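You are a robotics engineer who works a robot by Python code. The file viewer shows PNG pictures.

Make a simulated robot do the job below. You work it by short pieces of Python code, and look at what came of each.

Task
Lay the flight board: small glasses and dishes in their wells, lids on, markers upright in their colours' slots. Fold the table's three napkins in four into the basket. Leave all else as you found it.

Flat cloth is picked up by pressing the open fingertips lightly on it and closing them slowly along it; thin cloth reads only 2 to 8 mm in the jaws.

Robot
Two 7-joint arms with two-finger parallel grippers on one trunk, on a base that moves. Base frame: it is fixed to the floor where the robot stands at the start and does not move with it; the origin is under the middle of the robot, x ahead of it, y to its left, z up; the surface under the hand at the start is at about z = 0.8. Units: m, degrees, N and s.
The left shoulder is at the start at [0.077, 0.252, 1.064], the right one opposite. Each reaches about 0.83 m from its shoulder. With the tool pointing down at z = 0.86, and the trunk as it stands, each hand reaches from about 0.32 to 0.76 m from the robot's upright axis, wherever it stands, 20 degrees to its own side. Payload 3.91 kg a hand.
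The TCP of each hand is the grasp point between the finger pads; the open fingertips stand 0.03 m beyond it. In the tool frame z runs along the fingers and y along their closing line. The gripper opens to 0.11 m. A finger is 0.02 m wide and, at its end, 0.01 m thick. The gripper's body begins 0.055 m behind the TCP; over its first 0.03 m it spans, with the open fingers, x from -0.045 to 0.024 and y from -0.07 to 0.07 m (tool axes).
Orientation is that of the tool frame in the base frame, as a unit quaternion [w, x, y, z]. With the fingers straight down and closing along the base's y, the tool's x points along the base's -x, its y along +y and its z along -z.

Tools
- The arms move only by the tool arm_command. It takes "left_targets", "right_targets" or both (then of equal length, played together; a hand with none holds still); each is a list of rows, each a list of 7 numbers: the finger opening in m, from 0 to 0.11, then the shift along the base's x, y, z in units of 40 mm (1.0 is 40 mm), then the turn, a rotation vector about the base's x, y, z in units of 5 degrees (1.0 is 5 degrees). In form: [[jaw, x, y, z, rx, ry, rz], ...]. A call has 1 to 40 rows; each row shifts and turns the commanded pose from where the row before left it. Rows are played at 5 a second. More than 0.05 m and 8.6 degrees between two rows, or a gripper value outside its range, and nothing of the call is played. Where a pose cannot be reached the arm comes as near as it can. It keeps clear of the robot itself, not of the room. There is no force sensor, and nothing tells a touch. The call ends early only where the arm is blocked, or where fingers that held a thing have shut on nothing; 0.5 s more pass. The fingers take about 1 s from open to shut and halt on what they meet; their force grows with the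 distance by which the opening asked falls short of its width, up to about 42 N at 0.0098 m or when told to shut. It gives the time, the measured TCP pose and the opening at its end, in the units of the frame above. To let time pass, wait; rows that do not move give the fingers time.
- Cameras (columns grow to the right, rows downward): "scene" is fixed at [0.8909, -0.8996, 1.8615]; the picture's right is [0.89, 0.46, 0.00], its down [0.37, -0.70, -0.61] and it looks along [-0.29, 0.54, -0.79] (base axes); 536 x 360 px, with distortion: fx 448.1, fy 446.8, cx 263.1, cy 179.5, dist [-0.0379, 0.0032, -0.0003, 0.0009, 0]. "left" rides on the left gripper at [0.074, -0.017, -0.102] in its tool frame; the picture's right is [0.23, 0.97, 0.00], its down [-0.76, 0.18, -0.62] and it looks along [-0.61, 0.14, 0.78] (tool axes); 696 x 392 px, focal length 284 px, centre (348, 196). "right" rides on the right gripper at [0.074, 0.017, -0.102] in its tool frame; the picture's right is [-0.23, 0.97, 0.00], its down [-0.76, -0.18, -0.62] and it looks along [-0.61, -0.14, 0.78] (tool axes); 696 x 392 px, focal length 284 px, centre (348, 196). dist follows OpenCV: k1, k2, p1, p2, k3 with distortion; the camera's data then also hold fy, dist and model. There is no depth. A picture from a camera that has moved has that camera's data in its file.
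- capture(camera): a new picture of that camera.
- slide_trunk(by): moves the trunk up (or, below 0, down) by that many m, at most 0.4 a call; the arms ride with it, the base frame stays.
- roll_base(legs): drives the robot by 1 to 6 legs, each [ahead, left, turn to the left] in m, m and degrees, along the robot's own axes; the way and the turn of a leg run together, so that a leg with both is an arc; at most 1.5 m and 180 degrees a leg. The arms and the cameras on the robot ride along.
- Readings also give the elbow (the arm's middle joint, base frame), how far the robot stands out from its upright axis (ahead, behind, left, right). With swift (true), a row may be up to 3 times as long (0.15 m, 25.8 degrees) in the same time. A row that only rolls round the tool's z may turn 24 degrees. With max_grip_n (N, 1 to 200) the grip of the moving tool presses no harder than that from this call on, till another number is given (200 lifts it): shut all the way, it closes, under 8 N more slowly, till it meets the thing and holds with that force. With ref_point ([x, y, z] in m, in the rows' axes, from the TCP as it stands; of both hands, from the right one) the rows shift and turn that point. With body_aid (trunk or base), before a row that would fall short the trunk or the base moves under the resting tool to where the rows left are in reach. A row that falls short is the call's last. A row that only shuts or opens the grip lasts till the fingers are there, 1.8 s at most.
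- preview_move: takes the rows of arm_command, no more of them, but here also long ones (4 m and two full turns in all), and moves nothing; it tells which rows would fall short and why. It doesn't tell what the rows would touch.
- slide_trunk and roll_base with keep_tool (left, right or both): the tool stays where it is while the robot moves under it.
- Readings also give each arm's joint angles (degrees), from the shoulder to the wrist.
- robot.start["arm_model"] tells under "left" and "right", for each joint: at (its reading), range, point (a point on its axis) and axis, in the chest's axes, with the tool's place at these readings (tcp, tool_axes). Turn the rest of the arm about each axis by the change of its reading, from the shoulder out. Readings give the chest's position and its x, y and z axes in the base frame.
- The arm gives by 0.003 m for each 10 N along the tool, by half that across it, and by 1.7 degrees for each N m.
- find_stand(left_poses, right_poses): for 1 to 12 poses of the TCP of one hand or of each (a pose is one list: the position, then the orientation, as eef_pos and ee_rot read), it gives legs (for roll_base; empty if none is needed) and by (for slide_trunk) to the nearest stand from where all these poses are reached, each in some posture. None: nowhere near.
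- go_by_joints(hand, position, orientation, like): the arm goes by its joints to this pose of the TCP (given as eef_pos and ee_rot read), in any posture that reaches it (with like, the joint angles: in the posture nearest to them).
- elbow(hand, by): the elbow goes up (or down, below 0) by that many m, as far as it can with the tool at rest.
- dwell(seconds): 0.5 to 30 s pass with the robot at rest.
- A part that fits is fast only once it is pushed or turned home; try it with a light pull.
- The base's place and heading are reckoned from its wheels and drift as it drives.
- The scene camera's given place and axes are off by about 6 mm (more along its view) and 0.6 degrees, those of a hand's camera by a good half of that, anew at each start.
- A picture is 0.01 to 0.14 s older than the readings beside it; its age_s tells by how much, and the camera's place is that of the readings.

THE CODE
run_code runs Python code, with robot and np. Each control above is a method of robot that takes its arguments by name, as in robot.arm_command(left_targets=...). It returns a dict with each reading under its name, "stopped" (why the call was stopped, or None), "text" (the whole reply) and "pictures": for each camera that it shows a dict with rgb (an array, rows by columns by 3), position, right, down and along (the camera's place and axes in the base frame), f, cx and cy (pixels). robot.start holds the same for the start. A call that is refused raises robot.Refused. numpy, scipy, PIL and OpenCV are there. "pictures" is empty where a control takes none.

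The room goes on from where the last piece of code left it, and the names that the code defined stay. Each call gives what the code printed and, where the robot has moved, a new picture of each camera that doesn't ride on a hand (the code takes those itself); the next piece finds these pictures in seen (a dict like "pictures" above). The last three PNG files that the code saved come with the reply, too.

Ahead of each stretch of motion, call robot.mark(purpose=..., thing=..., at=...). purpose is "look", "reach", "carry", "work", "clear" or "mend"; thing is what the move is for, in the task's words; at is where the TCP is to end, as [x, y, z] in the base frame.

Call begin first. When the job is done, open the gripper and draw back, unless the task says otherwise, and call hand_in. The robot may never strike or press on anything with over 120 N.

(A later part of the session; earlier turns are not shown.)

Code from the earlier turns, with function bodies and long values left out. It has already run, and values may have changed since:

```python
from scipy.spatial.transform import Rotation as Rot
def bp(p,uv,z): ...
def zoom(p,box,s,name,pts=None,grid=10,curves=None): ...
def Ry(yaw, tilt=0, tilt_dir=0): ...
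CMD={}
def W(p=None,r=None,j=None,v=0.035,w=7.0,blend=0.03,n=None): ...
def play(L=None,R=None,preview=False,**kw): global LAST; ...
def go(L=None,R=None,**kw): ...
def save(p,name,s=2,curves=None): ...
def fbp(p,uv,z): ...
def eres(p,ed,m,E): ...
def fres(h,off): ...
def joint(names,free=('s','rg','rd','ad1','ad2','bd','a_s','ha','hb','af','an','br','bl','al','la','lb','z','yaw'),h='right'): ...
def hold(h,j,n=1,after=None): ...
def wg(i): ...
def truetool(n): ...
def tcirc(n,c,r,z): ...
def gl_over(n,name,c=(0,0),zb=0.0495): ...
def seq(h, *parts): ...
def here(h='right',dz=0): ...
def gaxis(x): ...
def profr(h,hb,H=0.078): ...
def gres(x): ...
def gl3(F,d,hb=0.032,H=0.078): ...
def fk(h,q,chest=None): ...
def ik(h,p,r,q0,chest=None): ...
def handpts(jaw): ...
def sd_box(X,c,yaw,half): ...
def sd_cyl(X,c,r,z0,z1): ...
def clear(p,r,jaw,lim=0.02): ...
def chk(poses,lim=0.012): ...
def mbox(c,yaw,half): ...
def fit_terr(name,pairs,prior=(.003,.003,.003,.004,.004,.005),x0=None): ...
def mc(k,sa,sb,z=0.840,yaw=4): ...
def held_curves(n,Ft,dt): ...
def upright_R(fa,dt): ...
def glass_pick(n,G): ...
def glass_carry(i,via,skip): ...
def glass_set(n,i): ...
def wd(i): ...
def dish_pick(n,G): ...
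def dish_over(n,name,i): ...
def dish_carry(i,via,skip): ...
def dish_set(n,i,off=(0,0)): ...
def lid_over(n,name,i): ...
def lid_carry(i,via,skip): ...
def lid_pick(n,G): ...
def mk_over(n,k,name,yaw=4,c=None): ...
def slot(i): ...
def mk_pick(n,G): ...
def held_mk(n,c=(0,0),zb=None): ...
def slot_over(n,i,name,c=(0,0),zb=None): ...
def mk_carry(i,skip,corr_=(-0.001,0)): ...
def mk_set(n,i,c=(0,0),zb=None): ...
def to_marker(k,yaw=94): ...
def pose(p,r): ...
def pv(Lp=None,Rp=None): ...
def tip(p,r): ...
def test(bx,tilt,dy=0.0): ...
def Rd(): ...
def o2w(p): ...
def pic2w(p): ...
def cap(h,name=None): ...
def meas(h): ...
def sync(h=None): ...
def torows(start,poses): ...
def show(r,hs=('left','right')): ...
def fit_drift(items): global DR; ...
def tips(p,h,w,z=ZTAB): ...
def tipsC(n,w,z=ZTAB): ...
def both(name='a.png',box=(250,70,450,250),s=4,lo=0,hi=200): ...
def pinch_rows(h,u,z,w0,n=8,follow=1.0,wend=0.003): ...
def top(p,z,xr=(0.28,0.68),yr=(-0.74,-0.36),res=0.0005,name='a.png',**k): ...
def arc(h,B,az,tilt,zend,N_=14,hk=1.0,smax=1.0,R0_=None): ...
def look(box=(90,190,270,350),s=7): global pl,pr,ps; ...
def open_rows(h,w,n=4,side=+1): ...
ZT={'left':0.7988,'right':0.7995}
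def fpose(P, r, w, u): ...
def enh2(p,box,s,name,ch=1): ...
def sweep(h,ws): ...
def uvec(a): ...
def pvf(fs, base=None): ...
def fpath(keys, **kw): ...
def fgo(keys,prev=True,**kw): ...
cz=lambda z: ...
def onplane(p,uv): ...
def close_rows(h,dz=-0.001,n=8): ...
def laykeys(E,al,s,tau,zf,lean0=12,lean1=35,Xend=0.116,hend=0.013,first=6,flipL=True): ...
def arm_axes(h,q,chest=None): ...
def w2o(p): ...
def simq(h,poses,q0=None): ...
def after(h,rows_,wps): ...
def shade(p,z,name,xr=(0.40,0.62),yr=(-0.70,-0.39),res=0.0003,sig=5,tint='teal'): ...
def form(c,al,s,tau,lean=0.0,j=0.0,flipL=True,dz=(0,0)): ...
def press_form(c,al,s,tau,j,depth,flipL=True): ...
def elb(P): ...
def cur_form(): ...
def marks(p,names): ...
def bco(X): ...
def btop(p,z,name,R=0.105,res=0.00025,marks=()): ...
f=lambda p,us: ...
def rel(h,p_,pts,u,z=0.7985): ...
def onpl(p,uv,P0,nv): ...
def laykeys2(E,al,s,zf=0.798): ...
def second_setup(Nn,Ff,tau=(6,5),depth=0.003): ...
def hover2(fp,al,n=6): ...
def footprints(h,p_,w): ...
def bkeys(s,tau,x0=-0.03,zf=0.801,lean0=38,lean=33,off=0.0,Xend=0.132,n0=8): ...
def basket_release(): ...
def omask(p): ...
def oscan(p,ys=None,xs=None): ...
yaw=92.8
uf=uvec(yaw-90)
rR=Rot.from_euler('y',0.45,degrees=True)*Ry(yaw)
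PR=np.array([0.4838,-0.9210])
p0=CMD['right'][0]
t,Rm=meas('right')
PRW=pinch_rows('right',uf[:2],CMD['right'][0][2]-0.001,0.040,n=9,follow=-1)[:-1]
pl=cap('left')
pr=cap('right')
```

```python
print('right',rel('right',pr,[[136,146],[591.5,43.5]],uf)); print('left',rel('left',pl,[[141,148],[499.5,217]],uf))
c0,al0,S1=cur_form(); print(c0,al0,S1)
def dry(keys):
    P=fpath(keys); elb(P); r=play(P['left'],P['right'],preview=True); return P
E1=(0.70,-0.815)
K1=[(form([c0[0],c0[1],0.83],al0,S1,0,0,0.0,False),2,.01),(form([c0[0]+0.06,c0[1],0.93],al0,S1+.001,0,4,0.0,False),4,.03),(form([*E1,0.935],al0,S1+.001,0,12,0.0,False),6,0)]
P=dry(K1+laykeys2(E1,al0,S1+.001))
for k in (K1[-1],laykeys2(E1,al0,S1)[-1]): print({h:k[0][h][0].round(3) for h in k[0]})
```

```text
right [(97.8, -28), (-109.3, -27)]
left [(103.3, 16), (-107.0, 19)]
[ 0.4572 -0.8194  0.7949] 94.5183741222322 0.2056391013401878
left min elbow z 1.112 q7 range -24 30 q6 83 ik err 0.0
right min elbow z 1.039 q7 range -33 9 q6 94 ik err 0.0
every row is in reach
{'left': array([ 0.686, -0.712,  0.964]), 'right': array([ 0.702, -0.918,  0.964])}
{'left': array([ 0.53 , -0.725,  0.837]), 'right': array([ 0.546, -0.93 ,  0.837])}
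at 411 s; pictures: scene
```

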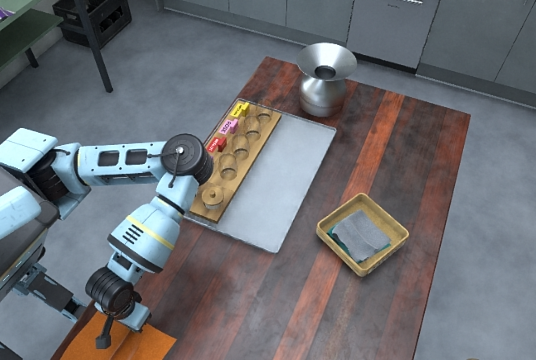

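```python
E1=(0.712,-0.815); al1=92.0
K1=[(form([c0[0],c0[1],0.83],al0,S1,0,0,0.0,False),2,.01),(form([c0[0]+0.035,c0[1],0.935],al0,S1+.001,0,3,0.0,False),4,.03),(form([*E1,0.935],al1,S1+.001,0,12,0.0,False),8,0)]
robot.mark(purpose='work',thing='orange napkin',at=[0.70,-0.712,0.964])
fgo(K1)
pl=cap('left'); pr=cap('right'); ps=cap('scene'); zoom(pl,(60,0,660,280),2,'a.png',grid=20); zoom(pr,(60,0,660,280),2,'b.png',grid=20)
```

```text
clearances mm {}
clearances mm {}
every row is in reach
left pos [ 0.7027 -0.7131  0.9652] err mm [ 0.6 -1.1  0.9] rot err [-0.2  0.5  0. ] grip 0.0024 q [140.8, 21.6, -103.0, 81.0, -81.9, 80.8, -30.8] elbow [0.475, -0.4892, 1.158]
right pos [ 0.71   -0.9188  0.9648] err mm [ 0.7 -0.3  0.5] rot err [0.2 0.1 0.3] grip 0.0016 q [131.5, 21.7, -88.9, 79.8, 87.9, -89.3, -33.3] elbow [0.4949, -1.1831, 1.115]
t 414.6 stopped None trunk [-0.325, 0.189]
at 415 s; pictures: scene, a.png, b.png
```

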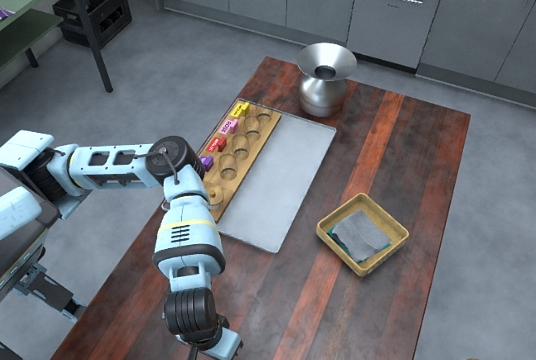

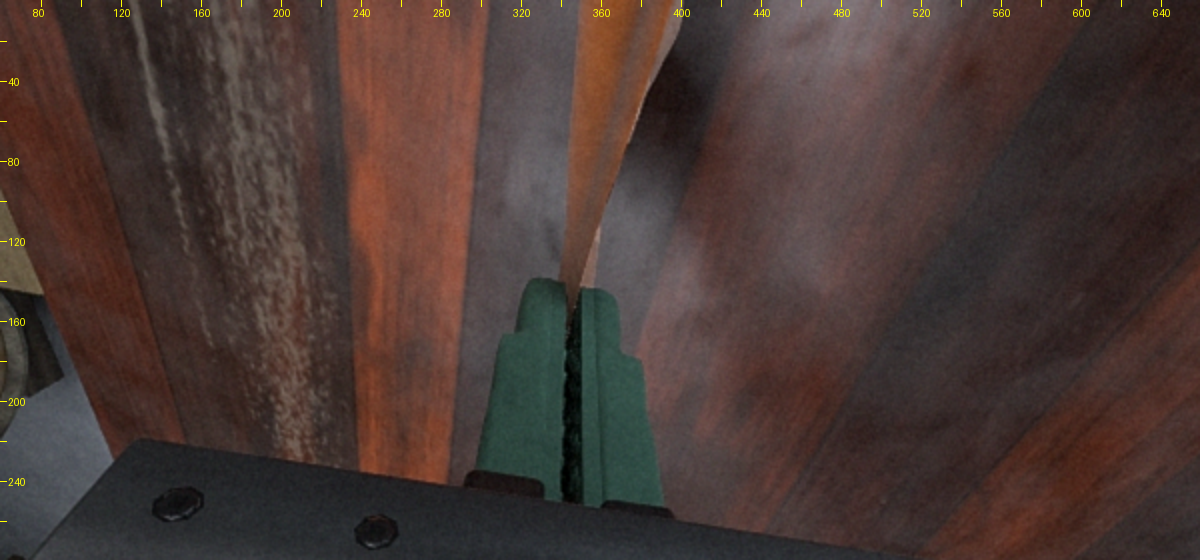

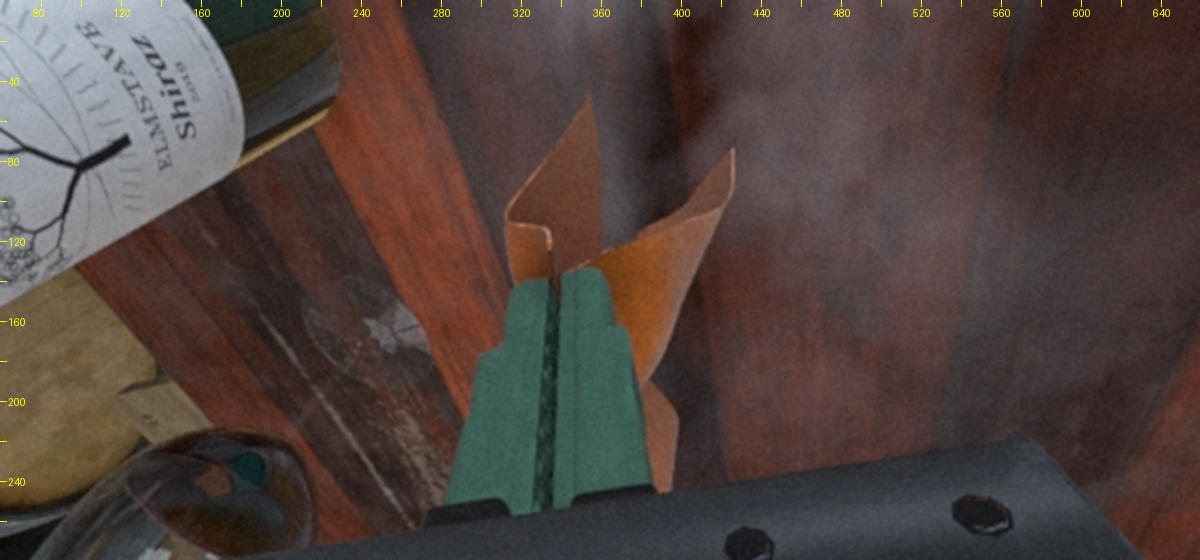

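```python
for z in (0.825,0.835): print(z,bp(pr,[[426,73],[354,46],[398,210]],z).round(3).tolist())
print(bp(pl,[[400,10],[381,50],[360,112]],0.828))
zoom(pr,(280,20,460,280),4,'b.png',grid=20); zoom(pl,(300,0,440,180),5,'a.png')
```

```text
0.825 [[0.675, -0.918, 0.825], [0.727, -0.944, 0.825], [0.708, -0.777, 0.825]]
0.835 [[0.675, -0.921, 0.835], [0.724, -0.946, 0.835], [0.706, -0.786, 0.835]]
[[ 0.7064 -0.7793  0.828 ]
 [ 0.7109 -0.7516  0.828 ]
 [ 0.7125 -0.7004  0.828 ]]
at 415 s; pictures: b.png, a.png
```

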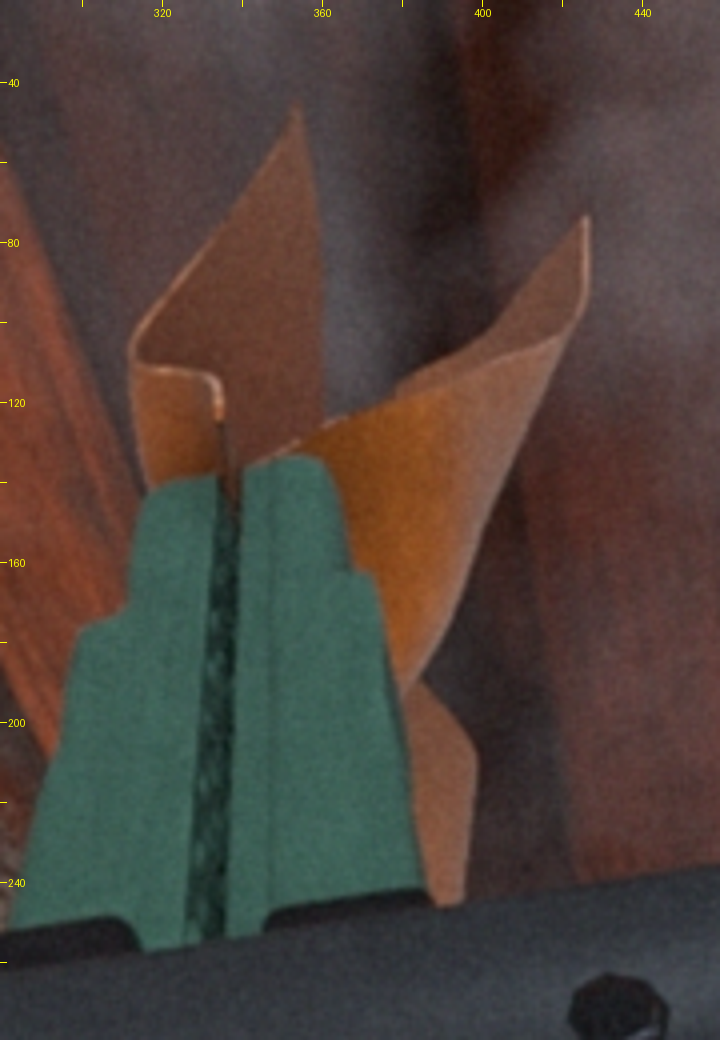

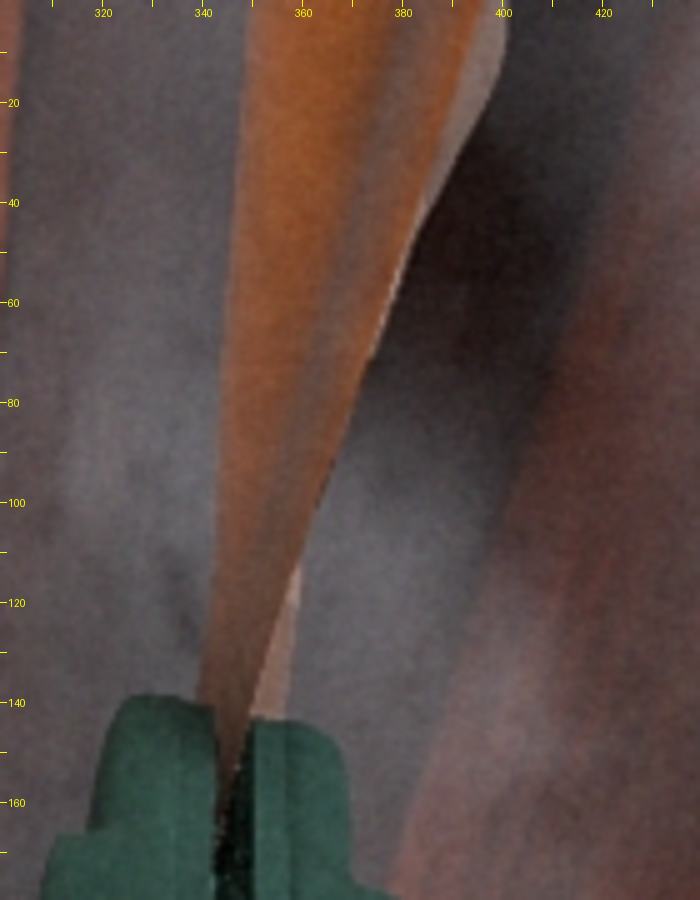

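```python
def laykeys3(E,al,s,zf=0.798):
    b=uvec(al+90); E=np.array([E[0],E[1],zf])
    ks=[(0.012,0.113,18,2),(0.050,0.103,22,2),(0.087,0.090,26,2),(0.125,0.058,30,2.5),(0.158,0.028,34,2),(0.183,0.014,35,2)]
    return [(form(E+b*X+[0,0,H],al,s,0,le,0.0,False),n,0.012) for X,H,le,n in ks]
LK=laykeys3(E1,al1,S1+.001); P=dry(LK)
robot.mark(purpose='work',thing='orange napkin',at=LK[-1][0]['left'][0].round(3).tolist())
fgo(LK[:3])
pl=cap('left'); pr=cap('right'); zoom(pl,(160,0,560,280),3,'a.png',grid=20); zoom(pr,(160,0,560,280),3,'b.png',grid=20)
```

```text
left min elbow z 1.110 q7 range -26 30 q6 84 ik err 0.0
right min elbow z 1.043 q7 range -29 18 q6 92 ik err 0.0
every row is in reach
clearances mm {}
clearances mm {}
every row is in reach
left pos [ 0.6084 -0.7157  0.9148] err mm [ 0.1 -0.4 -0.2] rot err [-0.3 -0.2  0. ] grip 0.0024 q [143.0, 30.0, -109.4, 116.7, -104.5, 72.9, 0.9] elbow [0.455, -0.4419, 1.1611]
right pos [ 0.6159 -0.9223  0.9142] err mm [ 0.4 -0.5 -0.8] rot err [0.2 0.  0.2] grip 0.0016 q [128.3, 32.7, -92.9, 115.8, 69.0, -84.4, -6.7] elbow [0.4739, -1.2431, 1.0929]
t 418.9 stopped None trunk [-0.325, 0.189]
at 419 s; pictures: scene, a.png, b.png
```

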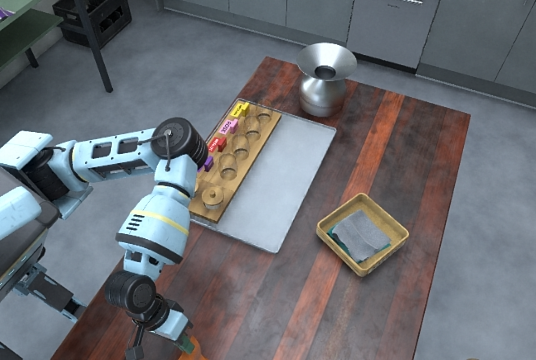

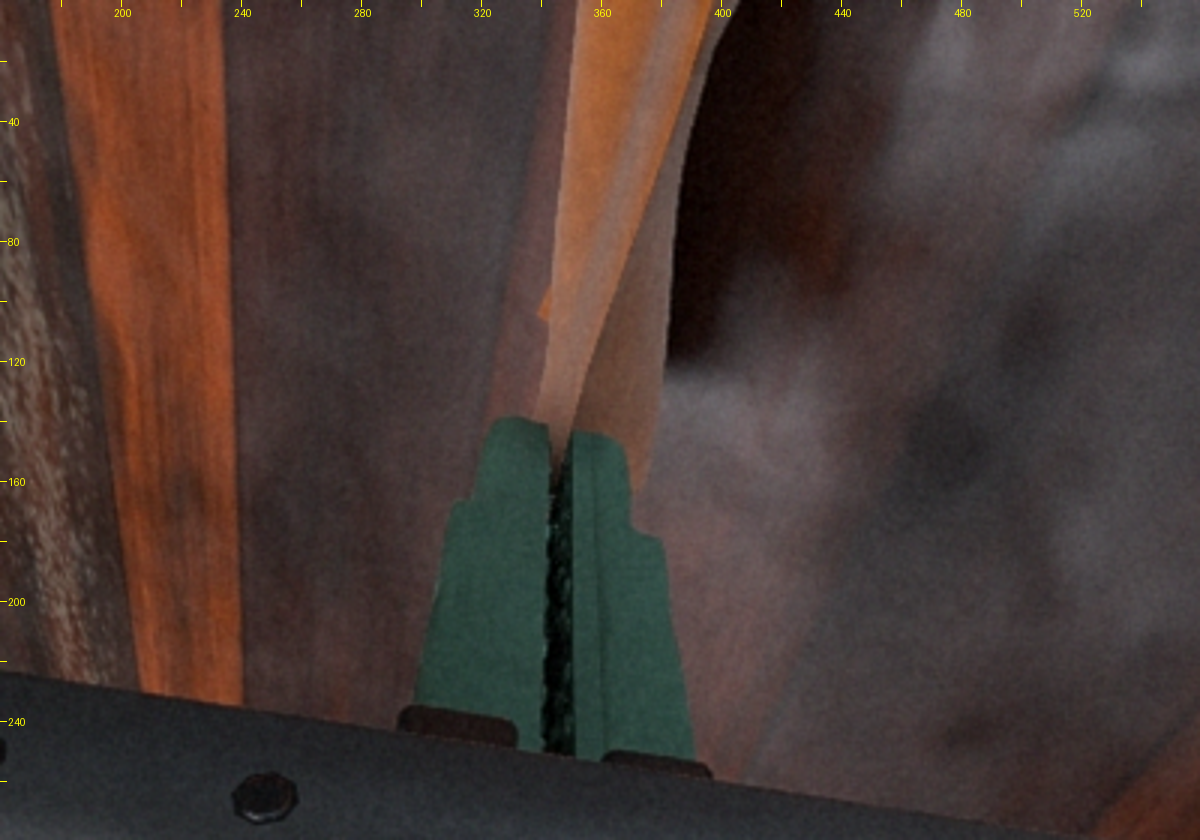

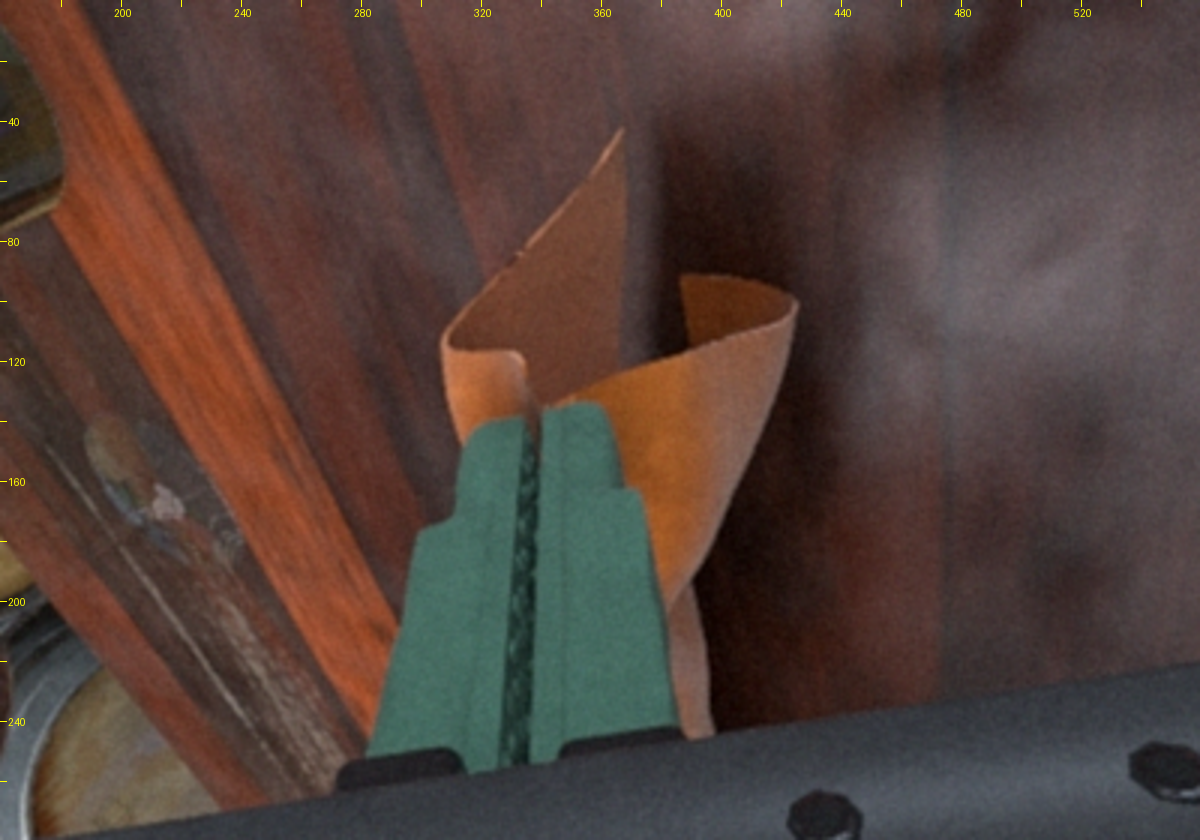

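```python
fgo(LK[3:])
pl=cap('left'); pr=cap('right'); zoom(pl,(60,0,460,280),3,'a.png',grid=20); zoom(pr,(60,0,460,280),3,'b.png',grid=20)
```

```text
clearances mm {}
clearances mm {}
every row is in reach
left pos [ 0.5093 -0.7188  0.8368] err mm [ 1.  -0.   0.2] rot err [-0.2  0.2 -0.1] grip 0.0024 q [135.4, 25.5, -118.1, 137.9, -130.9, 82.4, 31.4] elbow [0.4749, -0.4639, 1.1199]
right pos [ 0.5157 -0.9251  0.8359] err mm [ 0.2  0.2 -0.7] rot err [0.1 0.3 0.3] grip 0.0016 q [120.2, 32.4, -104.1, 137.9, 44.2, -91.2, 17.6] elbow [0.4758, -1.2421, 1.0449]
t 421.2 stopped None trunk [-0.325, 0.189]
at 421 s; pictures: scene, a.png, b.png
```

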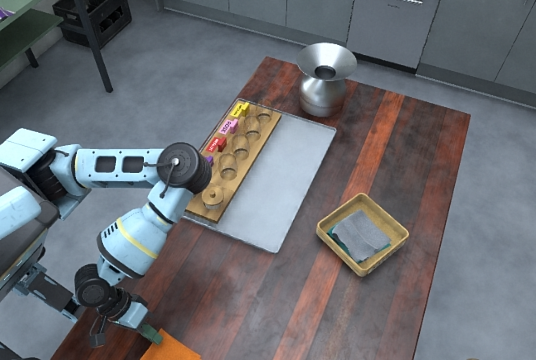

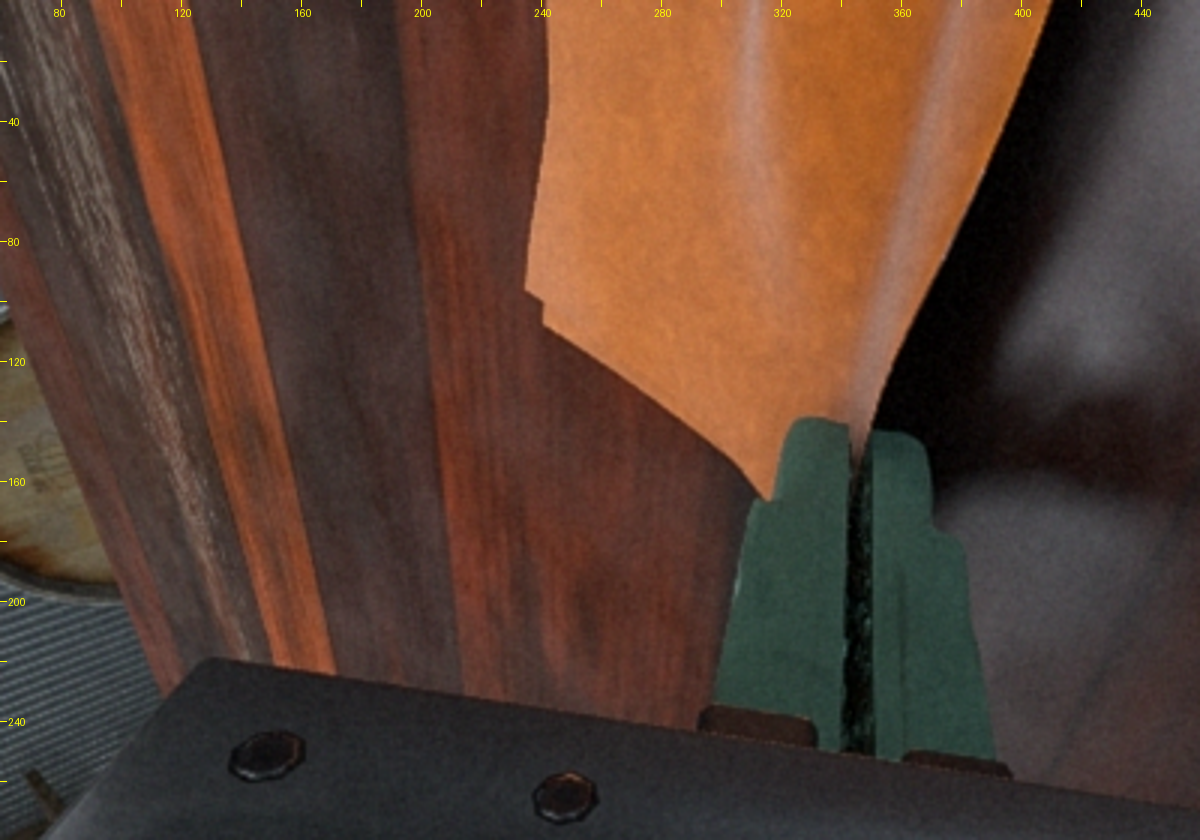

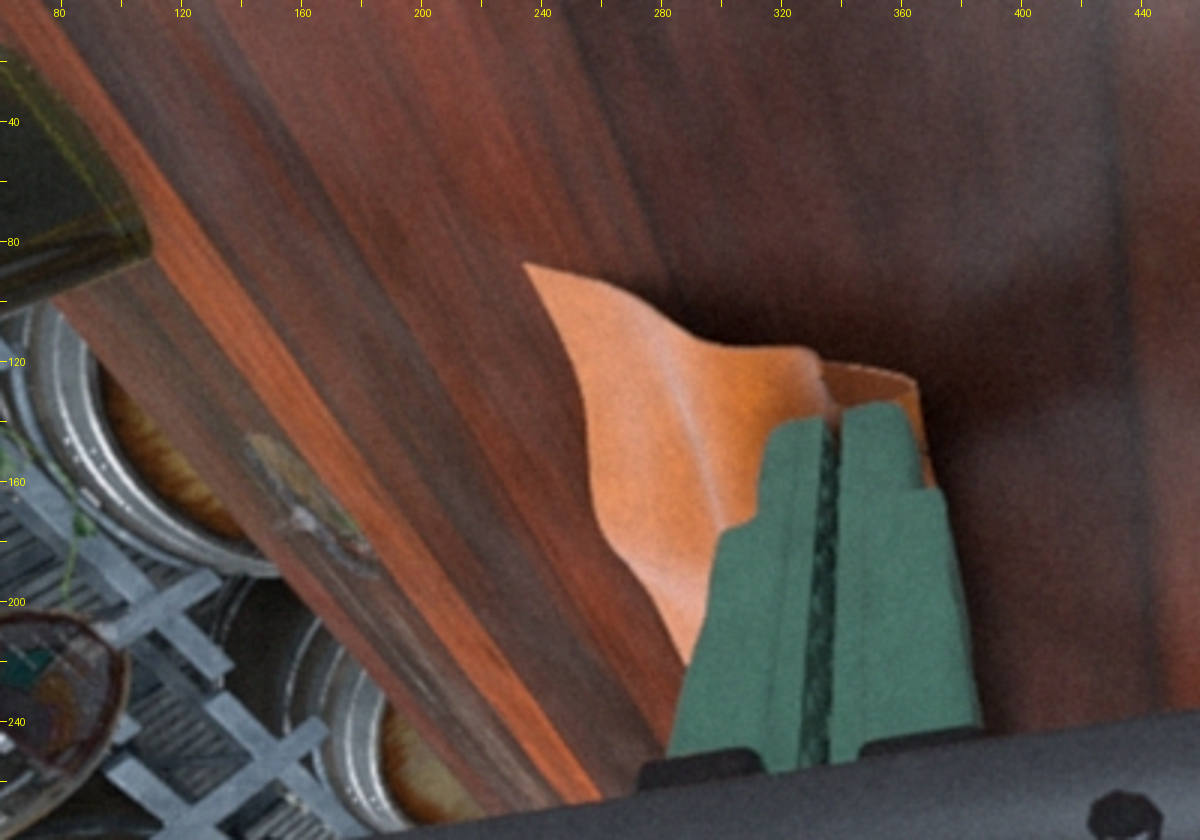

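```python
top(pl,0.7995,xr=(0.46,0.70),yr=(-0.99,-0.65),res=0.0003,name='a.png'); top(pr,0.7995,xr=(0.46,0.70),yr=(-0.99,-0.65),res=0.0003,name='b.png')
q=dict(pr); q['rgb']=np.clip(pr['rgb'].astype(float)*1.3,0,255).astype(np.uint8); zoom(q,(220,70,400,240),7,'c.png')
```

```text
at 421 s; pictures: a.png, b.png, c.png
```

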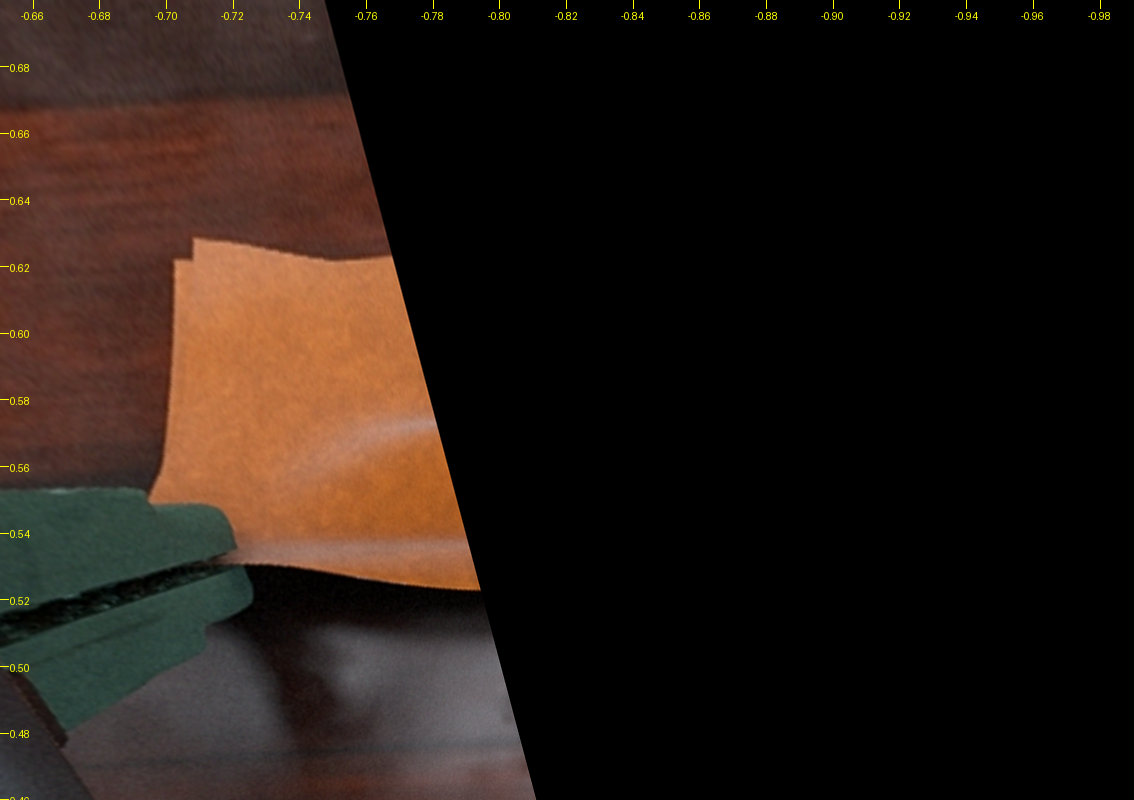

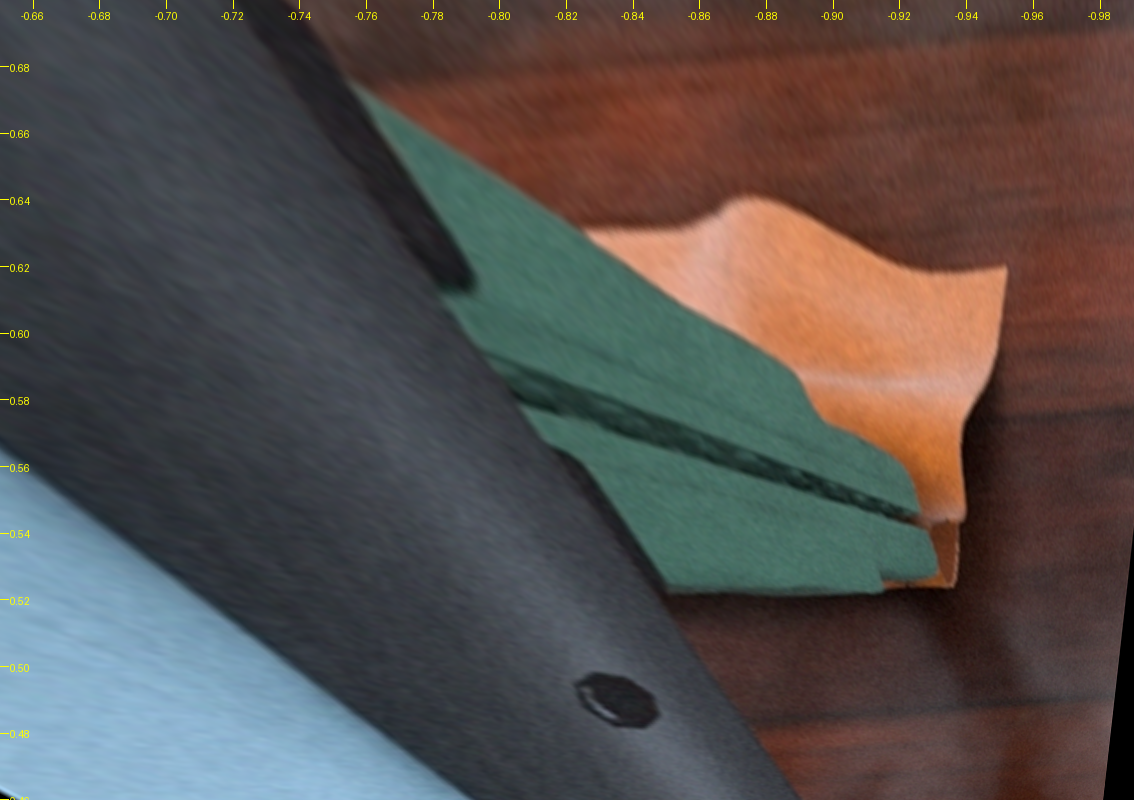

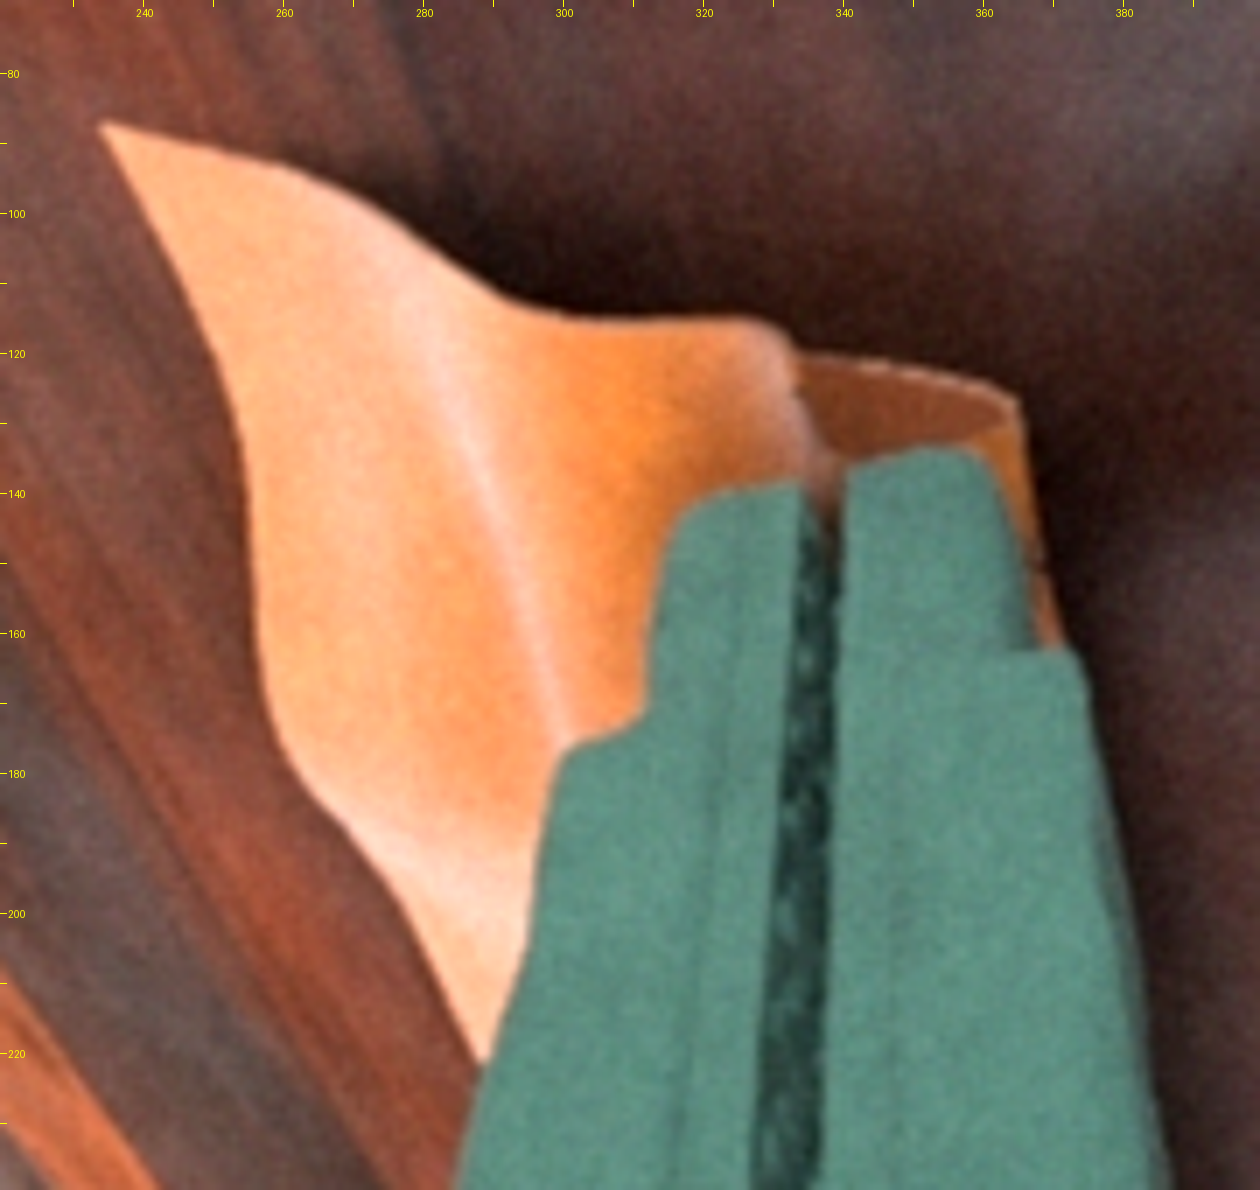

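```python
oL=open_rows('left',0.028,3); oR=open_rows('right',0.028,3)
axl=oL[-1][1].apply([0,0,1]); axr=oR[-1][1].apply([0,0,1])
L=after('left',oL,[W(oL[-1][0]-axl*0.04,None,0.028,n=2,blend=0.012),W(*tip([0.635,-0.745,0.915],Ry(140)),0.044,n=8)])
R=after('right',oR,[W(oR[-1][0]-axr*0.04,None,0.028,n=2,blend=0.012),W(*tip([0.525,-0.915,0.915],Ry(35)),0.044,n=8)])
elb({'left':L,'right':R}); r=play(L,R,preview=True)
if 'every row' in r['text']:
    robot.mark(purpose='clear',thing='orange napkin',at=[0.635,-0.745,0.945])
    play(L,R)
    pl=cap('left'); pr=cap('right')
    top(pl,0.7995,xr=(0.46,0.70),yr=(-0.99,-0.65),res=0.0003,name='a.png'); top(pr,0.7995,xr=(0.46,0.70),yr=(-0.99,-0.65),res=0.0003,name='b.png'); save(pr,'c.png',2)
```

```text
left min elbow z 1.122 q7 range 25 31 q6 88 ik err 0.0
right min elbow z 1.048 q7 range 16 51 q6 99 ik err 0.0
every row is in reach
left pos [ 0.6352 -0.7455  0.9449] err mm [ 0.2 -0.5 -0.1] rot err [-0.2  0.2 -0.2] grip 0.0444 q [136.6, 20.6, -97.8, 87.0, -76.1, 88.0, 24.2] elbow [0.4819, -0.495, 1.1379]
right pos [ 0.5252 -0.9156  0.9453] err mm [ 0.2 -0.6  0.3] rot err [0.2 0.2 0.2] grip 0.0448 q [124.5, 30.3, -79.4, 114.9, 97.1, -99.6, 51.1] elbow [0.4809, -1.2302, 1.0792]
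t 424.3 stopped None trunk [-0.325, 0.189]
at 424 s; pictures: scene, a.png, b.png, c.png
```

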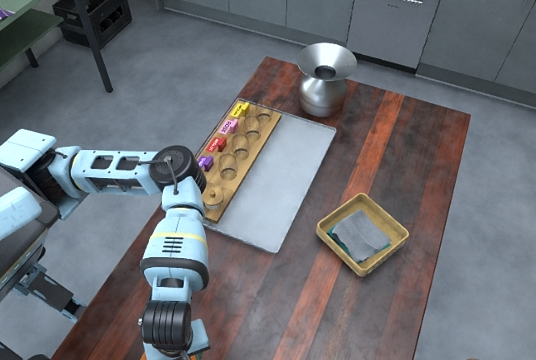

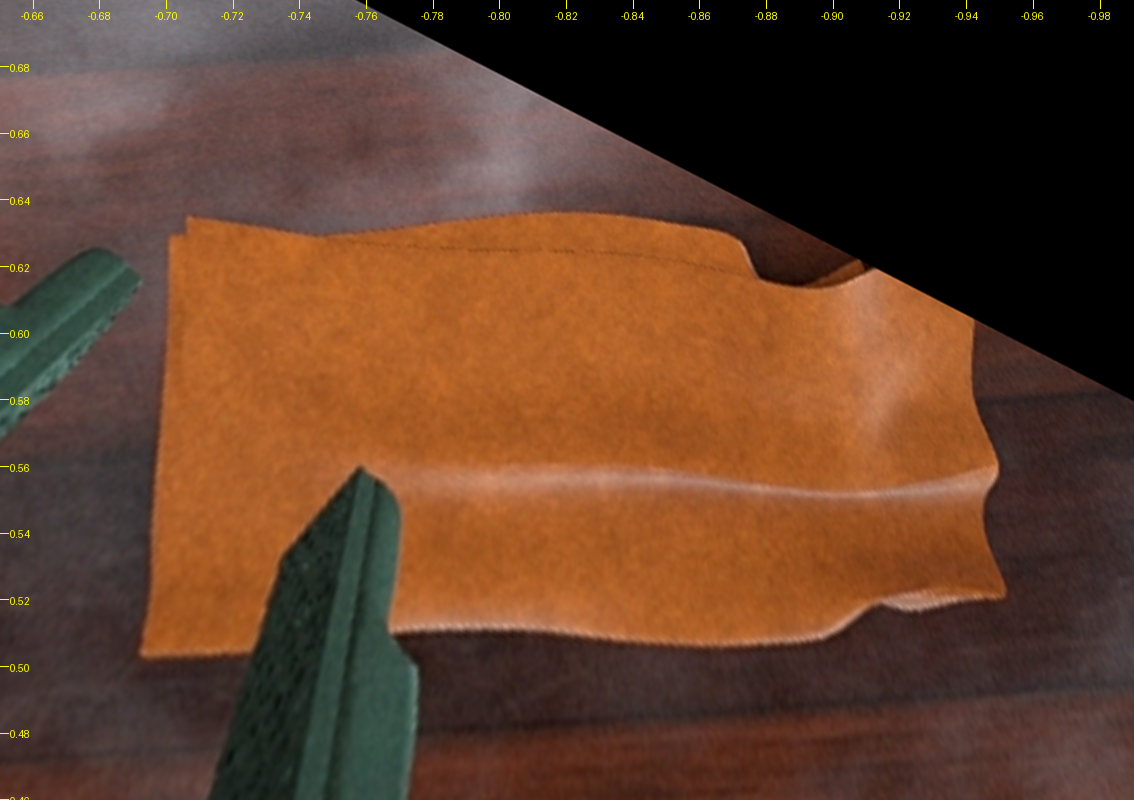

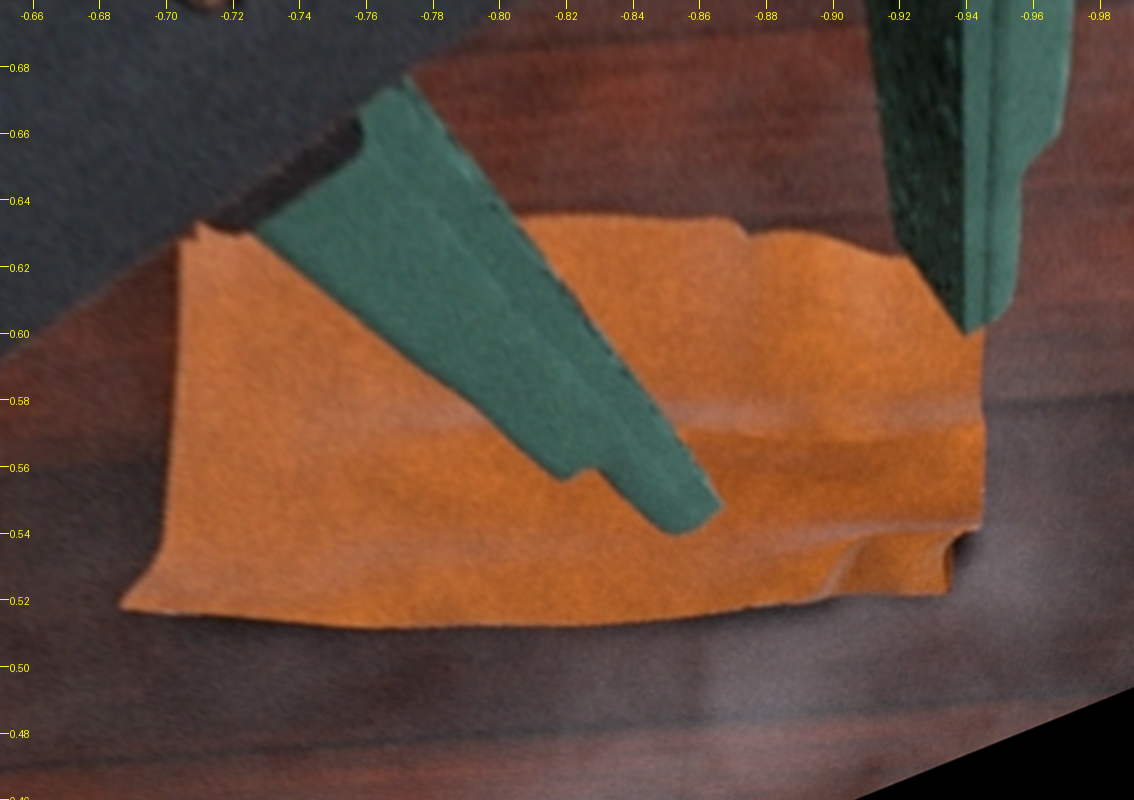

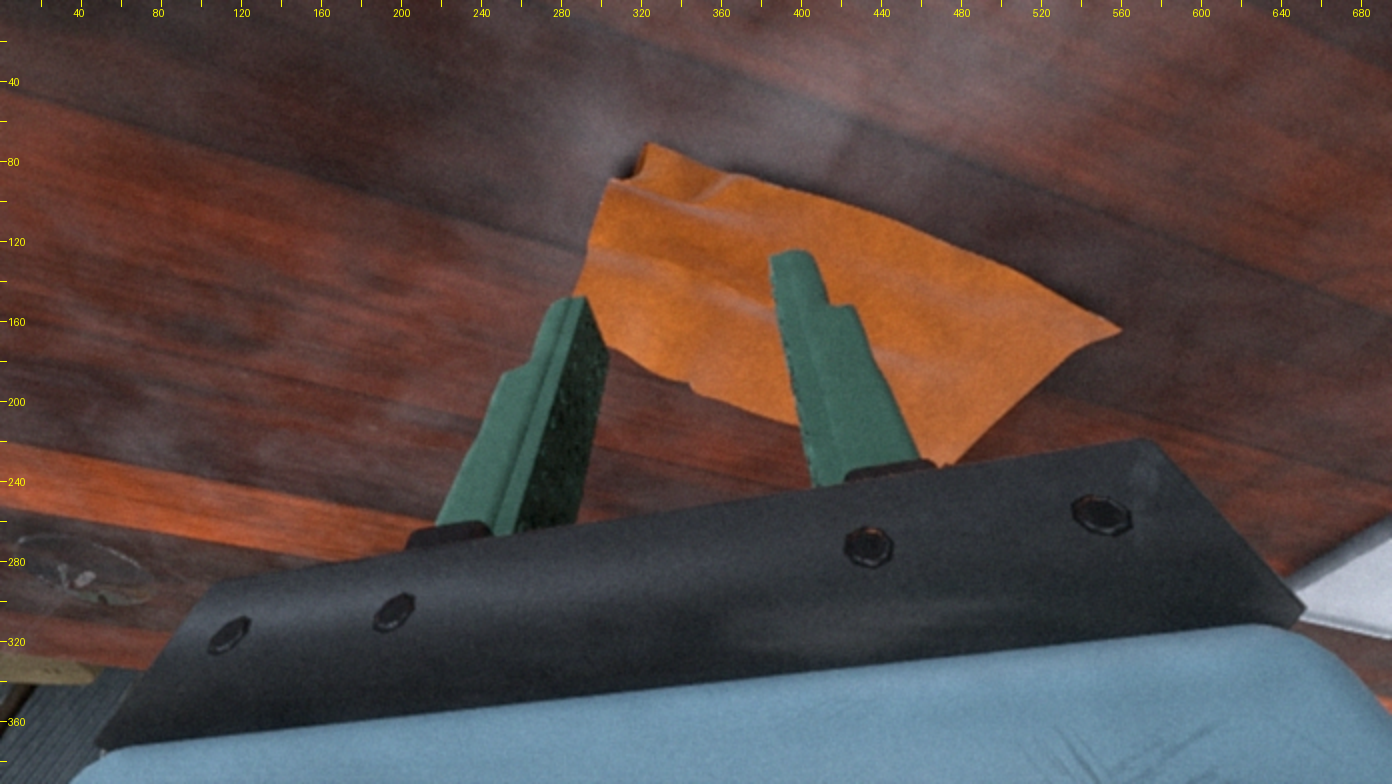

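```python
Nn=np.array([0.529,-0.8205]); Ff=np.array([0.6205,-0.827])
CT,SS,ALT,fp=second_setup(Nn,Ff); print(CT,SS,ALT)
robot.mark(purpose='reach',thing='orange napkin',at=fp['left'][0].round(3).tolist())
hover2(fp,ALT)
pl=cap('left'); pr=cap('right')
zoom(pl,(220,60,480,240),5,'a.png',curves=footprints('left',pl,0.044)); zoom(pr,(220,60,480,240),5,'b.png',curves=footprints('right',pr,0.044))
```

```text
[ 0.5748 -0.8237  0.    ] 0.09173058377662274 -4.063365992933011
clearances mm {}
clearances mm {}
left min elbow z 1.084 q7 range 31 62 q6 87 ik err 0.0
right min elbow z 1.028 q7 range 60 99 q6 98 ik err 0.0
every row is in reach
left pos [ 0.625  -0.8273  0.8352] err mm [ 1.4 -0.  -0.5] rot err [0.  0.1 0.3] grip 0.0444 q [127.6, 5.9, -104.8, 75.0, -75.5, 80.5, 61.9] elbow [0.504, -0.5779, 1.085]
right pos [ 0.5267 -0.8207  0.8363] err mm [ 0.4 -0.4  0. ] rot err [ 0.1 -0.2  0. ] grip 0.0448 q [116.5, 14.8, -90.4, 107.8, 79.1, -90.5, 97.9] elbow [0.5059, -1.1428, 1.029]
t 426.6 stopped None trunk [-0.325, 0.189]
at 427 s; pictures: scene, a.png, b.png
```

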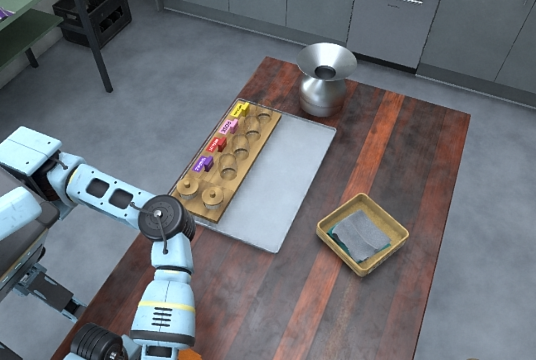

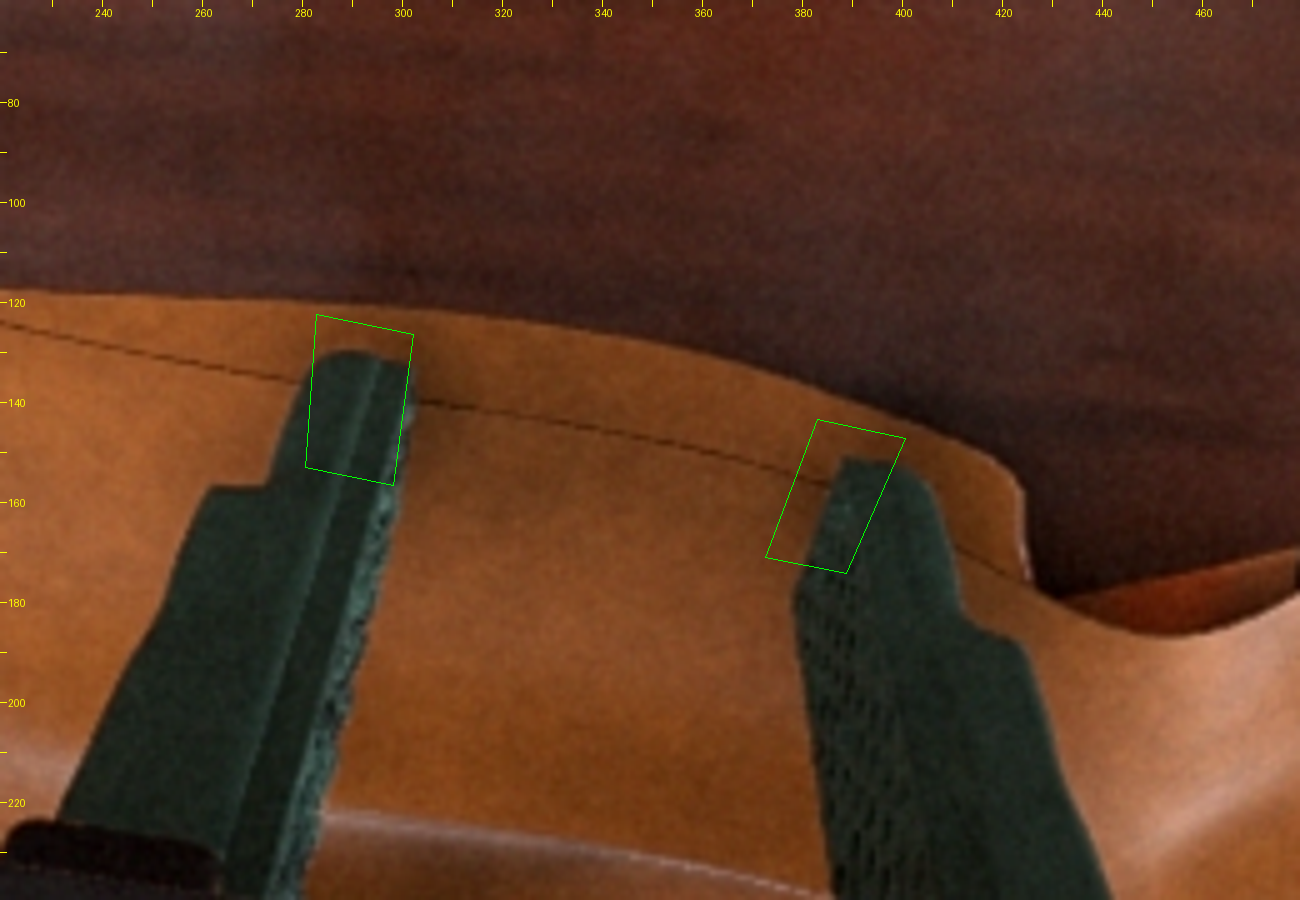

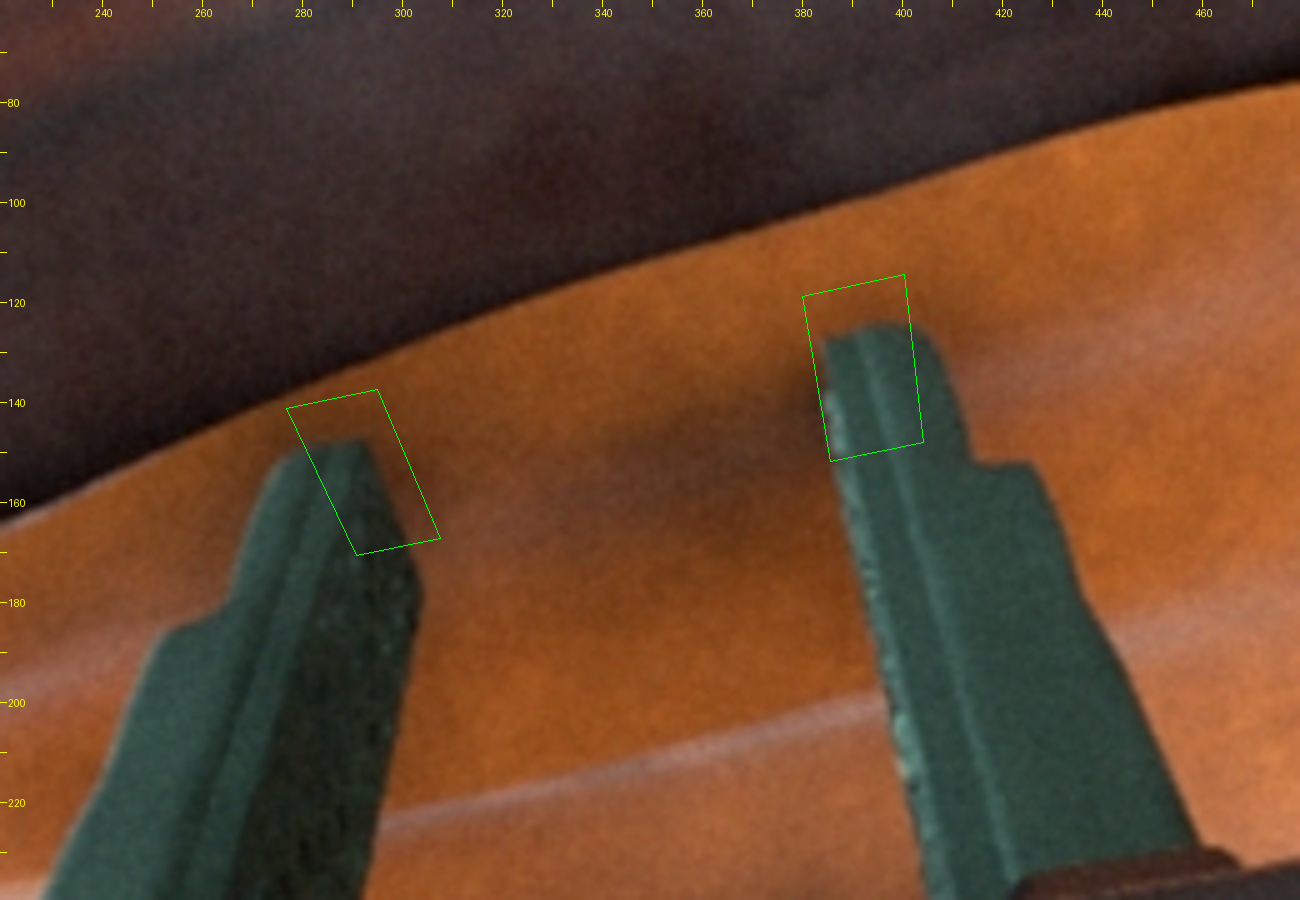

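```python
Nn=np.array([0.5298,-0.8205]); Ff=np.array([0.6202,-0.827])
CT,SS,ALT,fp=second_setup(Nn,Ff,depth=0.0036); print(CT,SS,ALT)
go([W(*fp['left'],n=3)],[W(*fp['right'],n=3)])
pl=cap('left'); pr=cap('right')
zoom(pl,(220,60,480,240),5,'a.png'); zoom(pr,(220,60,480,240),5,'b.png')
```

```text
[ 0.575  -0.8237  0.    ] 0.09063338237095636 -4.112640964518987
left pos [ 0.6242 -0.8273  0.8287] err mm [ 0.9 -0.   2.6] rot err [ 0.1 -0.   0.3] grip 0.0444 q [127.0, 5.8, -105.2, 75.1, -76.1, 79.9, 62.1] elbow [0.504, -0.579, 1.0819]
right pos [ 0.5272 -0.8209  0.8293] err mm [ 0.1 -0.6  2.6] rot err [ 0.1 -0.2  0.1] grip 0.0416 q [115.8, 14.7, -90.9, 107.5, 78.2, -90.1, 97.7] elbow [0.5059, -1.143, 1.025]
t 427.8 stopped None trunk [-0.325, 0.189]
at 428 s; pictures: scene, a.png, b.png
```

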